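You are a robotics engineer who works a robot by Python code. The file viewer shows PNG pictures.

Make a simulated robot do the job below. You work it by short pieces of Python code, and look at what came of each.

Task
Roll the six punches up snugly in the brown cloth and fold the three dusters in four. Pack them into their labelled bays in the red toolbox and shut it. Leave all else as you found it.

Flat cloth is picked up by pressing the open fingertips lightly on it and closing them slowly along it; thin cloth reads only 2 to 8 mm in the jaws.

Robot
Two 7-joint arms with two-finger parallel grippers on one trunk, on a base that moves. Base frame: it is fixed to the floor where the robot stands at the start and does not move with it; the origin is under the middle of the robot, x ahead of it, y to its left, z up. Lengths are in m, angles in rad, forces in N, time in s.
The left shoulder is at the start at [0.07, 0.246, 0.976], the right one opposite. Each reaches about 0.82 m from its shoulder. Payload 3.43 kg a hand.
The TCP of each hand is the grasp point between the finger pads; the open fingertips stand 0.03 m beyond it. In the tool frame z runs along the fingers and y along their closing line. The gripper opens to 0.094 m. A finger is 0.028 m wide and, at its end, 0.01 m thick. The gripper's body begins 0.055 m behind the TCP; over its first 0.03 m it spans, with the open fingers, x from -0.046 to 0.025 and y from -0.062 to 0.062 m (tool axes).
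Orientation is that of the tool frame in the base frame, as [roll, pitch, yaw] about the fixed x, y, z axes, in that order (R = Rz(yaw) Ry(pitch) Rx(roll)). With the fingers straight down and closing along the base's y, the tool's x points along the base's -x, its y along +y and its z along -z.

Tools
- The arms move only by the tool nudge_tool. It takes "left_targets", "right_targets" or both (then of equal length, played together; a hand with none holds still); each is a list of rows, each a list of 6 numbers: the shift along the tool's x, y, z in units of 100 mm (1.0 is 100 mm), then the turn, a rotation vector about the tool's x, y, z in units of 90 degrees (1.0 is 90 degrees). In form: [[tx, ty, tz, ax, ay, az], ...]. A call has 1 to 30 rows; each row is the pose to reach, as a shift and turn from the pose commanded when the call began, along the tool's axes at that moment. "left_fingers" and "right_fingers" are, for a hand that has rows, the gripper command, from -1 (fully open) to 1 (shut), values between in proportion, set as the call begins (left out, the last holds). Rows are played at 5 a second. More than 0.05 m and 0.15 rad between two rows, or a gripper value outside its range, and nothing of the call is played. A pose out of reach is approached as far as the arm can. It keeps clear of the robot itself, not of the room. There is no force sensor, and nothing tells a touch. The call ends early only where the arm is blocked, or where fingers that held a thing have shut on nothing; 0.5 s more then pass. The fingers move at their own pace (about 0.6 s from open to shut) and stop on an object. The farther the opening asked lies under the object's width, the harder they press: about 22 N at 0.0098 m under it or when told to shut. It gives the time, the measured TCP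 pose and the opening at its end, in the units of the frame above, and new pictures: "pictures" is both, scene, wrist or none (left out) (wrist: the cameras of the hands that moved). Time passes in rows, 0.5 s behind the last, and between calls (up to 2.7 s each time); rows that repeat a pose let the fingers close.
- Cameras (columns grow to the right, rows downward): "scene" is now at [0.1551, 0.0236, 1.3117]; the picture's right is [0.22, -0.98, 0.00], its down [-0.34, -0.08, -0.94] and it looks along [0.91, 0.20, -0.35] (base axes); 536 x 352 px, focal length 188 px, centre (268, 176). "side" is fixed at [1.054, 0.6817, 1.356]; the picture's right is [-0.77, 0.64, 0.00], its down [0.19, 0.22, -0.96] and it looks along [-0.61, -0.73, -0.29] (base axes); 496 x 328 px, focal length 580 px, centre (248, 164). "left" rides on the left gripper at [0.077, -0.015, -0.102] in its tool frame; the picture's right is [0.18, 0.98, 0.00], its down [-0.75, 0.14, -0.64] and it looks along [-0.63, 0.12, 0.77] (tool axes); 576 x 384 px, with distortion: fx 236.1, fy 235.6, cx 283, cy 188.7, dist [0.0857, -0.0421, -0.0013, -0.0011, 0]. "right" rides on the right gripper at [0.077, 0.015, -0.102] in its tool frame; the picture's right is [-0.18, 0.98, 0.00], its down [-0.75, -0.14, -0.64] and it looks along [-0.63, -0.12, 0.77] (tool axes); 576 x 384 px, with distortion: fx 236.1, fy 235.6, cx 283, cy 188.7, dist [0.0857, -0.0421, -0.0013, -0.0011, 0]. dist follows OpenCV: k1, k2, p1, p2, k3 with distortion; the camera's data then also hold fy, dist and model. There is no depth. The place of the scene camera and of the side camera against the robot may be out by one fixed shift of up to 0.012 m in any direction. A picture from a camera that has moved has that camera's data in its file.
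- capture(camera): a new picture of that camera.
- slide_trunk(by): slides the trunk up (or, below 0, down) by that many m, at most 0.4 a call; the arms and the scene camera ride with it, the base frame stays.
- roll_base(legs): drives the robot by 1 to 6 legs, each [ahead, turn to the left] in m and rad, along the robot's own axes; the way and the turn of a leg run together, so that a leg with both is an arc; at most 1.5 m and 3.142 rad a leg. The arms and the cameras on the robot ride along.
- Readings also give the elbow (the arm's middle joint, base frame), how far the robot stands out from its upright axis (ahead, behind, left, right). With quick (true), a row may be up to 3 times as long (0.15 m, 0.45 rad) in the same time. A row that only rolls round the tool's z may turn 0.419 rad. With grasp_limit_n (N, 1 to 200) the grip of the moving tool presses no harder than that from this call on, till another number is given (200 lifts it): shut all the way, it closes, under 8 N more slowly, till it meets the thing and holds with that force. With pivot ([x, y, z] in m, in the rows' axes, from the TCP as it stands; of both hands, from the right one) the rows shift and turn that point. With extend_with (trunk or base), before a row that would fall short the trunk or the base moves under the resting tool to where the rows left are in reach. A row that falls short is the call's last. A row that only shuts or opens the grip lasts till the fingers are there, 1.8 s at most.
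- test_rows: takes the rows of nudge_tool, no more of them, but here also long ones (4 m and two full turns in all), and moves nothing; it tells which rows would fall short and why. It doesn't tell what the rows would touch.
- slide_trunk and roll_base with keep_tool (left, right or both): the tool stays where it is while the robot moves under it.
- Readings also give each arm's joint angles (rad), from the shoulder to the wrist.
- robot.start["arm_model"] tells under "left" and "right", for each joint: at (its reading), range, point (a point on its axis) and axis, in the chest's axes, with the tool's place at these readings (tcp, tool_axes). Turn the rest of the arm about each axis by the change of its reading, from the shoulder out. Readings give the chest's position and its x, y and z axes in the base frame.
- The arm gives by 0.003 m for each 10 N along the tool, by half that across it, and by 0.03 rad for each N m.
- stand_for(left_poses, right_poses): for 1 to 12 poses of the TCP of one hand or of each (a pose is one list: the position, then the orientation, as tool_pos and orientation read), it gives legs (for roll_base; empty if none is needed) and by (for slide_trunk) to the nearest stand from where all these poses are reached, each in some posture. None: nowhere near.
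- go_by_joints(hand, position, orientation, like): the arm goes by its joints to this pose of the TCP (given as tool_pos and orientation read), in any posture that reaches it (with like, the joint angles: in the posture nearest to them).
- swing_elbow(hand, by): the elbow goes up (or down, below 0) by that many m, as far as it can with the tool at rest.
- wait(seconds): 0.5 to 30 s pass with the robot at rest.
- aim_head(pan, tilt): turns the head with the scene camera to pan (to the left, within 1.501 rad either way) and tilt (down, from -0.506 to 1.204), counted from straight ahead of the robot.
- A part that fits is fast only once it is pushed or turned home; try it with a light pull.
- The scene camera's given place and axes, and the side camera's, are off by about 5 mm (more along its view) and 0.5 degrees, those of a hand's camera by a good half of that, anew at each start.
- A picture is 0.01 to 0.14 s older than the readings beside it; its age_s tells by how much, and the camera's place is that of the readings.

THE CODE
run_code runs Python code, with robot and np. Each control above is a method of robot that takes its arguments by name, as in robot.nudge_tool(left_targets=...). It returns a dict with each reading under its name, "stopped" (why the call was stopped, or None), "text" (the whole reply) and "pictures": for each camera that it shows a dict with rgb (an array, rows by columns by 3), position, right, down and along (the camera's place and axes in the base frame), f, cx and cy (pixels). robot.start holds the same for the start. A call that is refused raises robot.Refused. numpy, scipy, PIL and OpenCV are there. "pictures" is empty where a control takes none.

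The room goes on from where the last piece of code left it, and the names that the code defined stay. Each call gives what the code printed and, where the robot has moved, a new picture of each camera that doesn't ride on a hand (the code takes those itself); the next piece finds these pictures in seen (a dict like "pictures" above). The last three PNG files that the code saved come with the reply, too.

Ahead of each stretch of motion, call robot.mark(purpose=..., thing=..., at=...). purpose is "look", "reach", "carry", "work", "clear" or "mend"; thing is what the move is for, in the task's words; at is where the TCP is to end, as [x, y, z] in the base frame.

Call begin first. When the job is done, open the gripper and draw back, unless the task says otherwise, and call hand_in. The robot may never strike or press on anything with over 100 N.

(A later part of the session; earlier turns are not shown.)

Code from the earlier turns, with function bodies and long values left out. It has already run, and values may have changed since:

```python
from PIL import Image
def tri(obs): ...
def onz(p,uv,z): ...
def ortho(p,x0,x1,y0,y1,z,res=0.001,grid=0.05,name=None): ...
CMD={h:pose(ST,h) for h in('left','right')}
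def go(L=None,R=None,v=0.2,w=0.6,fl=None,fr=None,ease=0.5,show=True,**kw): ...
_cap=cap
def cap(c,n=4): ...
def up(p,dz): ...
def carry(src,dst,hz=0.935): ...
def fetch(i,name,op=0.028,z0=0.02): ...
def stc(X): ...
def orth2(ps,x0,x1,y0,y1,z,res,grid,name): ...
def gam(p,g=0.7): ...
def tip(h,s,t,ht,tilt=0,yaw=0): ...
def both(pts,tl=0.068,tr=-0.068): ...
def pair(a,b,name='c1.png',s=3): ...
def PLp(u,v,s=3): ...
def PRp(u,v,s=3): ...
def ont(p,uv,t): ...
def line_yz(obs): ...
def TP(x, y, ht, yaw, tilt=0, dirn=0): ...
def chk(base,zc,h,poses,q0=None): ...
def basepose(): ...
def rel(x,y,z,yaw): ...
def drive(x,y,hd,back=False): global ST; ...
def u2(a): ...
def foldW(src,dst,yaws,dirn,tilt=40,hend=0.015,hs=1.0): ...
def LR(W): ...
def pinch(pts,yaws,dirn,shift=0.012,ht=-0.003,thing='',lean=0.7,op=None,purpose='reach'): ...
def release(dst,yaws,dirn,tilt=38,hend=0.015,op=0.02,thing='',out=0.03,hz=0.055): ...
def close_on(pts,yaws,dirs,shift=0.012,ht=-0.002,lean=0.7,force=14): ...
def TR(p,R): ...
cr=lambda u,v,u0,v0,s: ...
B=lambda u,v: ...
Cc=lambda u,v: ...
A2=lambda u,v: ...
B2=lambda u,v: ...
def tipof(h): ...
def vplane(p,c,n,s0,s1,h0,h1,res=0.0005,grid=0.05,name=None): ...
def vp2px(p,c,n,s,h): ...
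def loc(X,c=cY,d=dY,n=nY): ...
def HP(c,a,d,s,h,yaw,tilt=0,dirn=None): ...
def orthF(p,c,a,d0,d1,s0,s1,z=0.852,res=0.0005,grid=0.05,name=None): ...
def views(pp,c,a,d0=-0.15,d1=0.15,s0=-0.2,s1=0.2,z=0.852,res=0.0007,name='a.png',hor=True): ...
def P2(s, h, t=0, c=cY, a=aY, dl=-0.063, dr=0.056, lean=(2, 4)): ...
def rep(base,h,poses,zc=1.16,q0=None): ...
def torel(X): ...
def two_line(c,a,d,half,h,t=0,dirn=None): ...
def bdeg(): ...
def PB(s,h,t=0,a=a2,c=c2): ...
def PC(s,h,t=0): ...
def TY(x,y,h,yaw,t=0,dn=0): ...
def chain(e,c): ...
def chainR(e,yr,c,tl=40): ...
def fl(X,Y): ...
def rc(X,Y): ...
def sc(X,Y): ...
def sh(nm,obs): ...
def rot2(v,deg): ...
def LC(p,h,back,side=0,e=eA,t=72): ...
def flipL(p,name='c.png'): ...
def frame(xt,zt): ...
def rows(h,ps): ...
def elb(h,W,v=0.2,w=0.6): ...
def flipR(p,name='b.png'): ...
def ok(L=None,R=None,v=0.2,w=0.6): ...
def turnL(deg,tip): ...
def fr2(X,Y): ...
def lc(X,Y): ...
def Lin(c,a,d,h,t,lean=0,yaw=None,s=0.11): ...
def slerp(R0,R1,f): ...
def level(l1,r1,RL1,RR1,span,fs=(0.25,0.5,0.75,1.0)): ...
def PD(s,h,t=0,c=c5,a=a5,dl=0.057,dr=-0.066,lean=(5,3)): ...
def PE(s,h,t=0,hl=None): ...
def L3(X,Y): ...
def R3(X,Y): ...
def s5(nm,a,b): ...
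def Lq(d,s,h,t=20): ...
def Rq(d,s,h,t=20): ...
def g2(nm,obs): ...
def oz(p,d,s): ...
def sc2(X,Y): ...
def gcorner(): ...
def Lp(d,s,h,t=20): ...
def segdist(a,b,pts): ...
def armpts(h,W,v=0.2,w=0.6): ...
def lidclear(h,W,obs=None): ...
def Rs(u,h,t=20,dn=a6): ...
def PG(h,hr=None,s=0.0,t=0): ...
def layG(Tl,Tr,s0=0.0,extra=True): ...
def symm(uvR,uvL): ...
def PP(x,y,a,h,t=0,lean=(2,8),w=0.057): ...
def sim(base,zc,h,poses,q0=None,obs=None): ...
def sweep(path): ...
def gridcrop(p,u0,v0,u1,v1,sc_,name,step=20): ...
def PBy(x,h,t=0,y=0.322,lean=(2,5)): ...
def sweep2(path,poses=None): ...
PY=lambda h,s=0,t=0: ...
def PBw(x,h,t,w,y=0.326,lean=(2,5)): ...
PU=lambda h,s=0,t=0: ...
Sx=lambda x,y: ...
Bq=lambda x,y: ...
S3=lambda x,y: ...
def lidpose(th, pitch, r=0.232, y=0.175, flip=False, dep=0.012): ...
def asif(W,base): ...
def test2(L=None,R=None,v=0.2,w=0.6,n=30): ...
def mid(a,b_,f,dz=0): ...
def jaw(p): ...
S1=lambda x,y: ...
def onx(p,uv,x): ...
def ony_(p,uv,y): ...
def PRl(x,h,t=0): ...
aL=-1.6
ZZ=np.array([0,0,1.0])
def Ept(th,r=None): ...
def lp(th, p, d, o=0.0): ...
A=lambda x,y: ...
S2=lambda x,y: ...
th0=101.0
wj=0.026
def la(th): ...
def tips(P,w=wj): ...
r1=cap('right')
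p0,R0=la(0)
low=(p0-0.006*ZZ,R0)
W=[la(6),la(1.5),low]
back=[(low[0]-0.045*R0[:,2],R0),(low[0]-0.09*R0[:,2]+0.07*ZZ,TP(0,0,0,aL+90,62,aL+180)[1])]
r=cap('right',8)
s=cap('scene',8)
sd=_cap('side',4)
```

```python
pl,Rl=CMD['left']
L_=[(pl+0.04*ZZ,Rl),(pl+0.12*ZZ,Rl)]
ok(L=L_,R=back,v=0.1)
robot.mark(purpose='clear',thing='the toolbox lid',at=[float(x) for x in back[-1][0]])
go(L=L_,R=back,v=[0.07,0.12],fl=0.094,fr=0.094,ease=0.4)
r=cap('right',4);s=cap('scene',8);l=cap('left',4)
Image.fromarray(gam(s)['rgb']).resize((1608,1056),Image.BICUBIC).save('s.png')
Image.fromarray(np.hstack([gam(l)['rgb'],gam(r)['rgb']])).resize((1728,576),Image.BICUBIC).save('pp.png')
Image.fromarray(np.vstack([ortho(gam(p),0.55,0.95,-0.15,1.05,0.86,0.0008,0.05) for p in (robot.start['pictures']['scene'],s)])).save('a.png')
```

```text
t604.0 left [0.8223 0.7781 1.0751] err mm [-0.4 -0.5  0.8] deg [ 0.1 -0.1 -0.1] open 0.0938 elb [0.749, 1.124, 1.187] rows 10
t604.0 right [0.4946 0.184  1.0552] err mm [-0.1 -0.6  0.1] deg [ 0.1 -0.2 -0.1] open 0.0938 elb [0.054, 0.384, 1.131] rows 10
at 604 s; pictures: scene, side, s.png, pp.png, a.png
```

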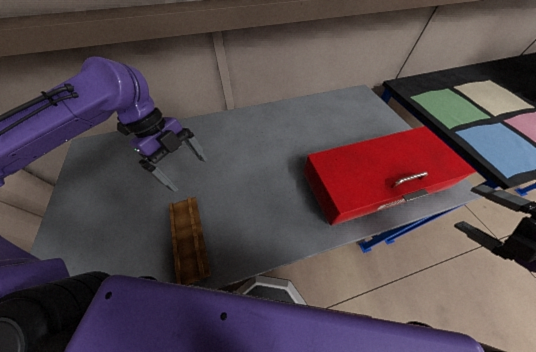

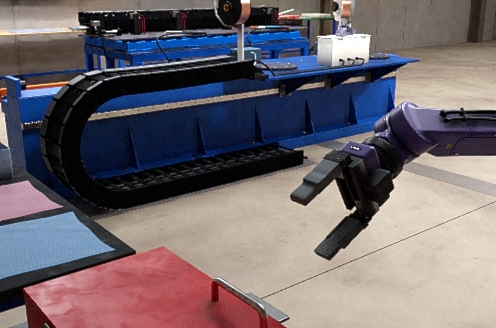

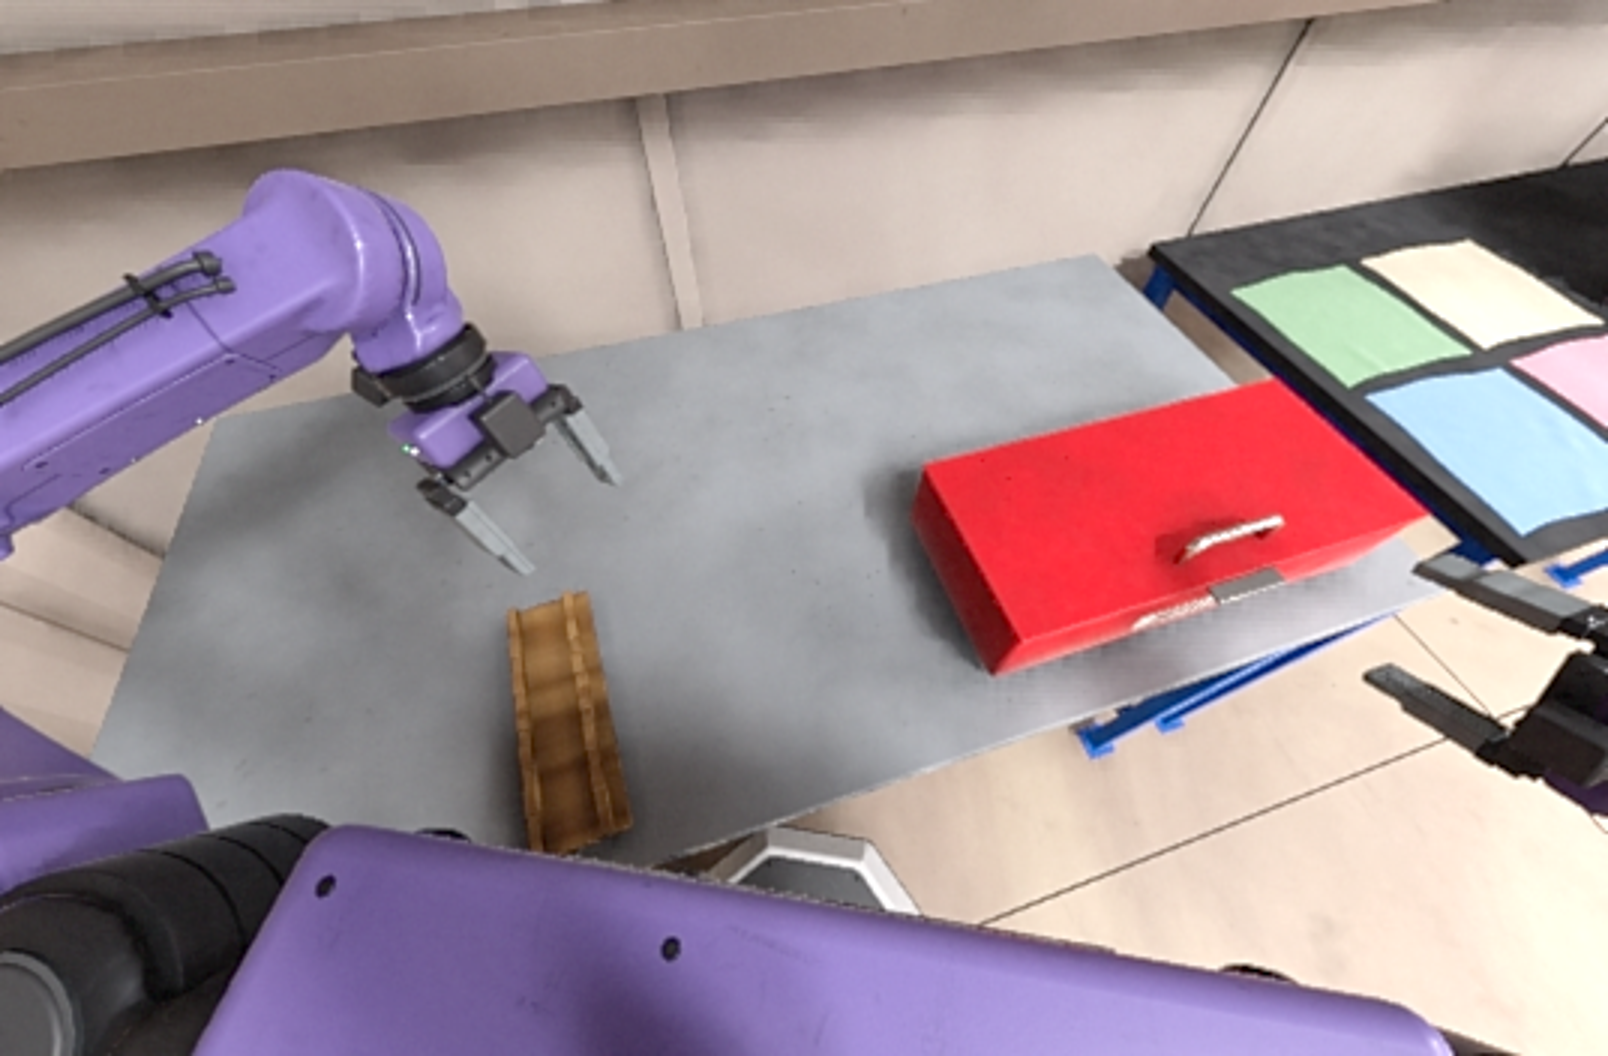

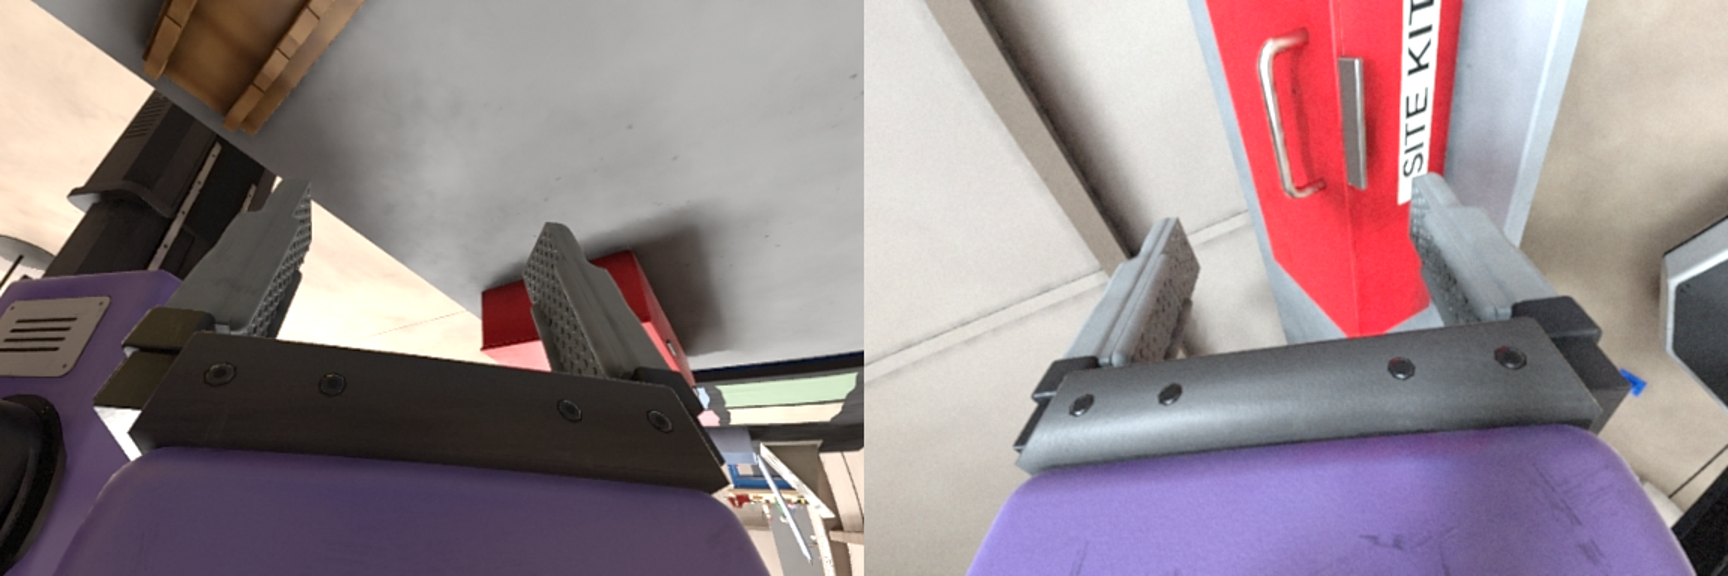

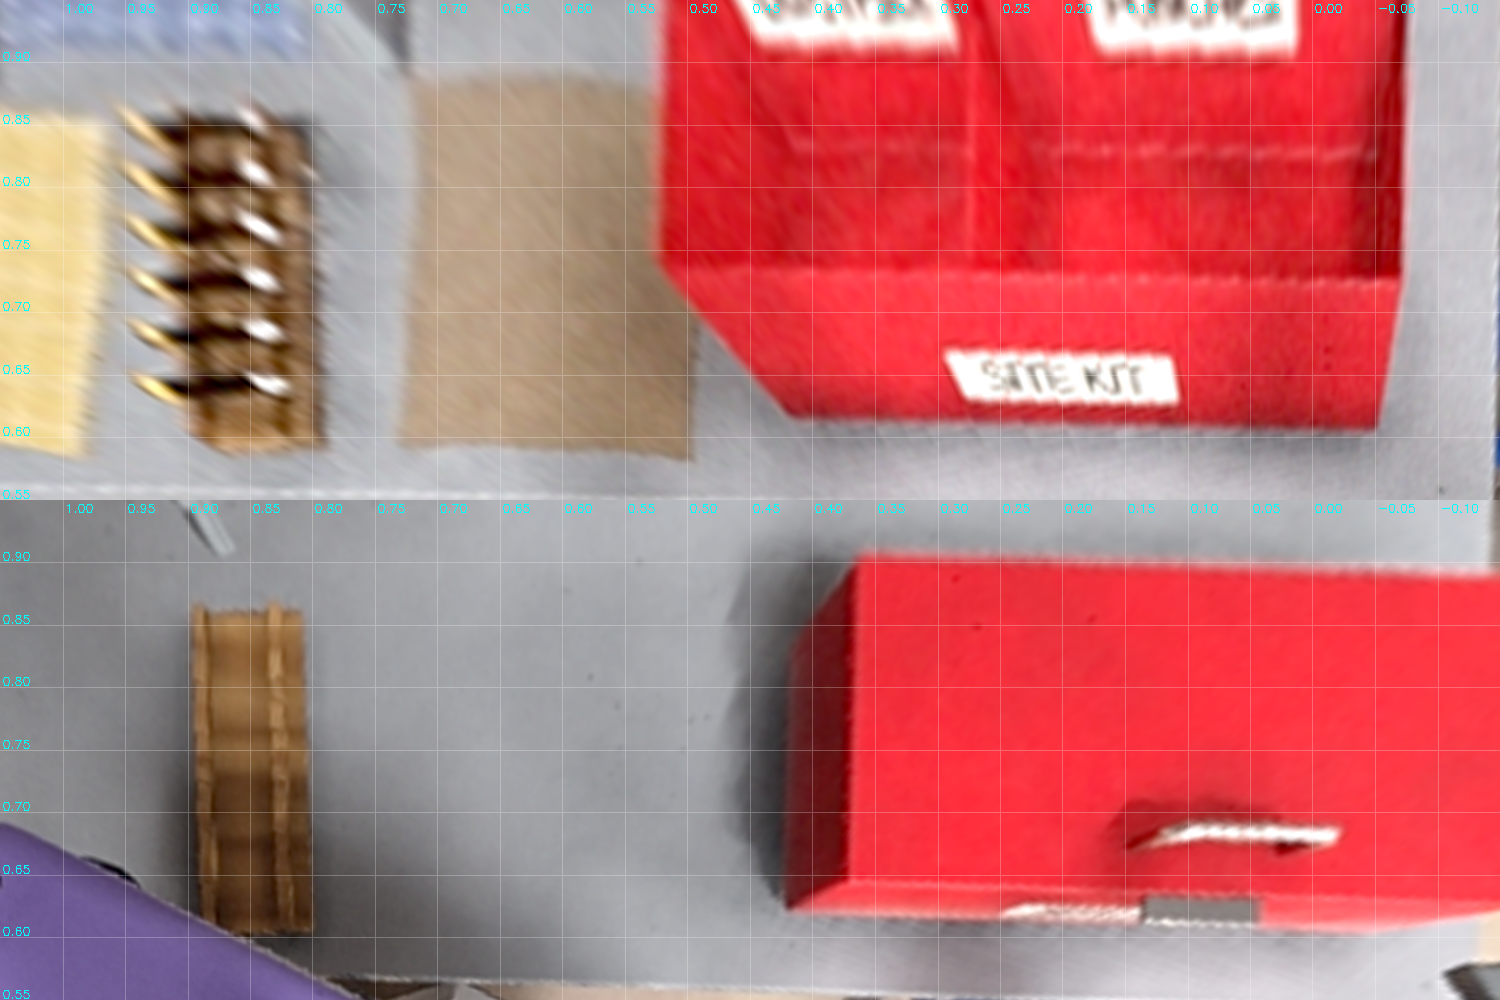

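Request:
hand_in()

```text
Handed in.
```

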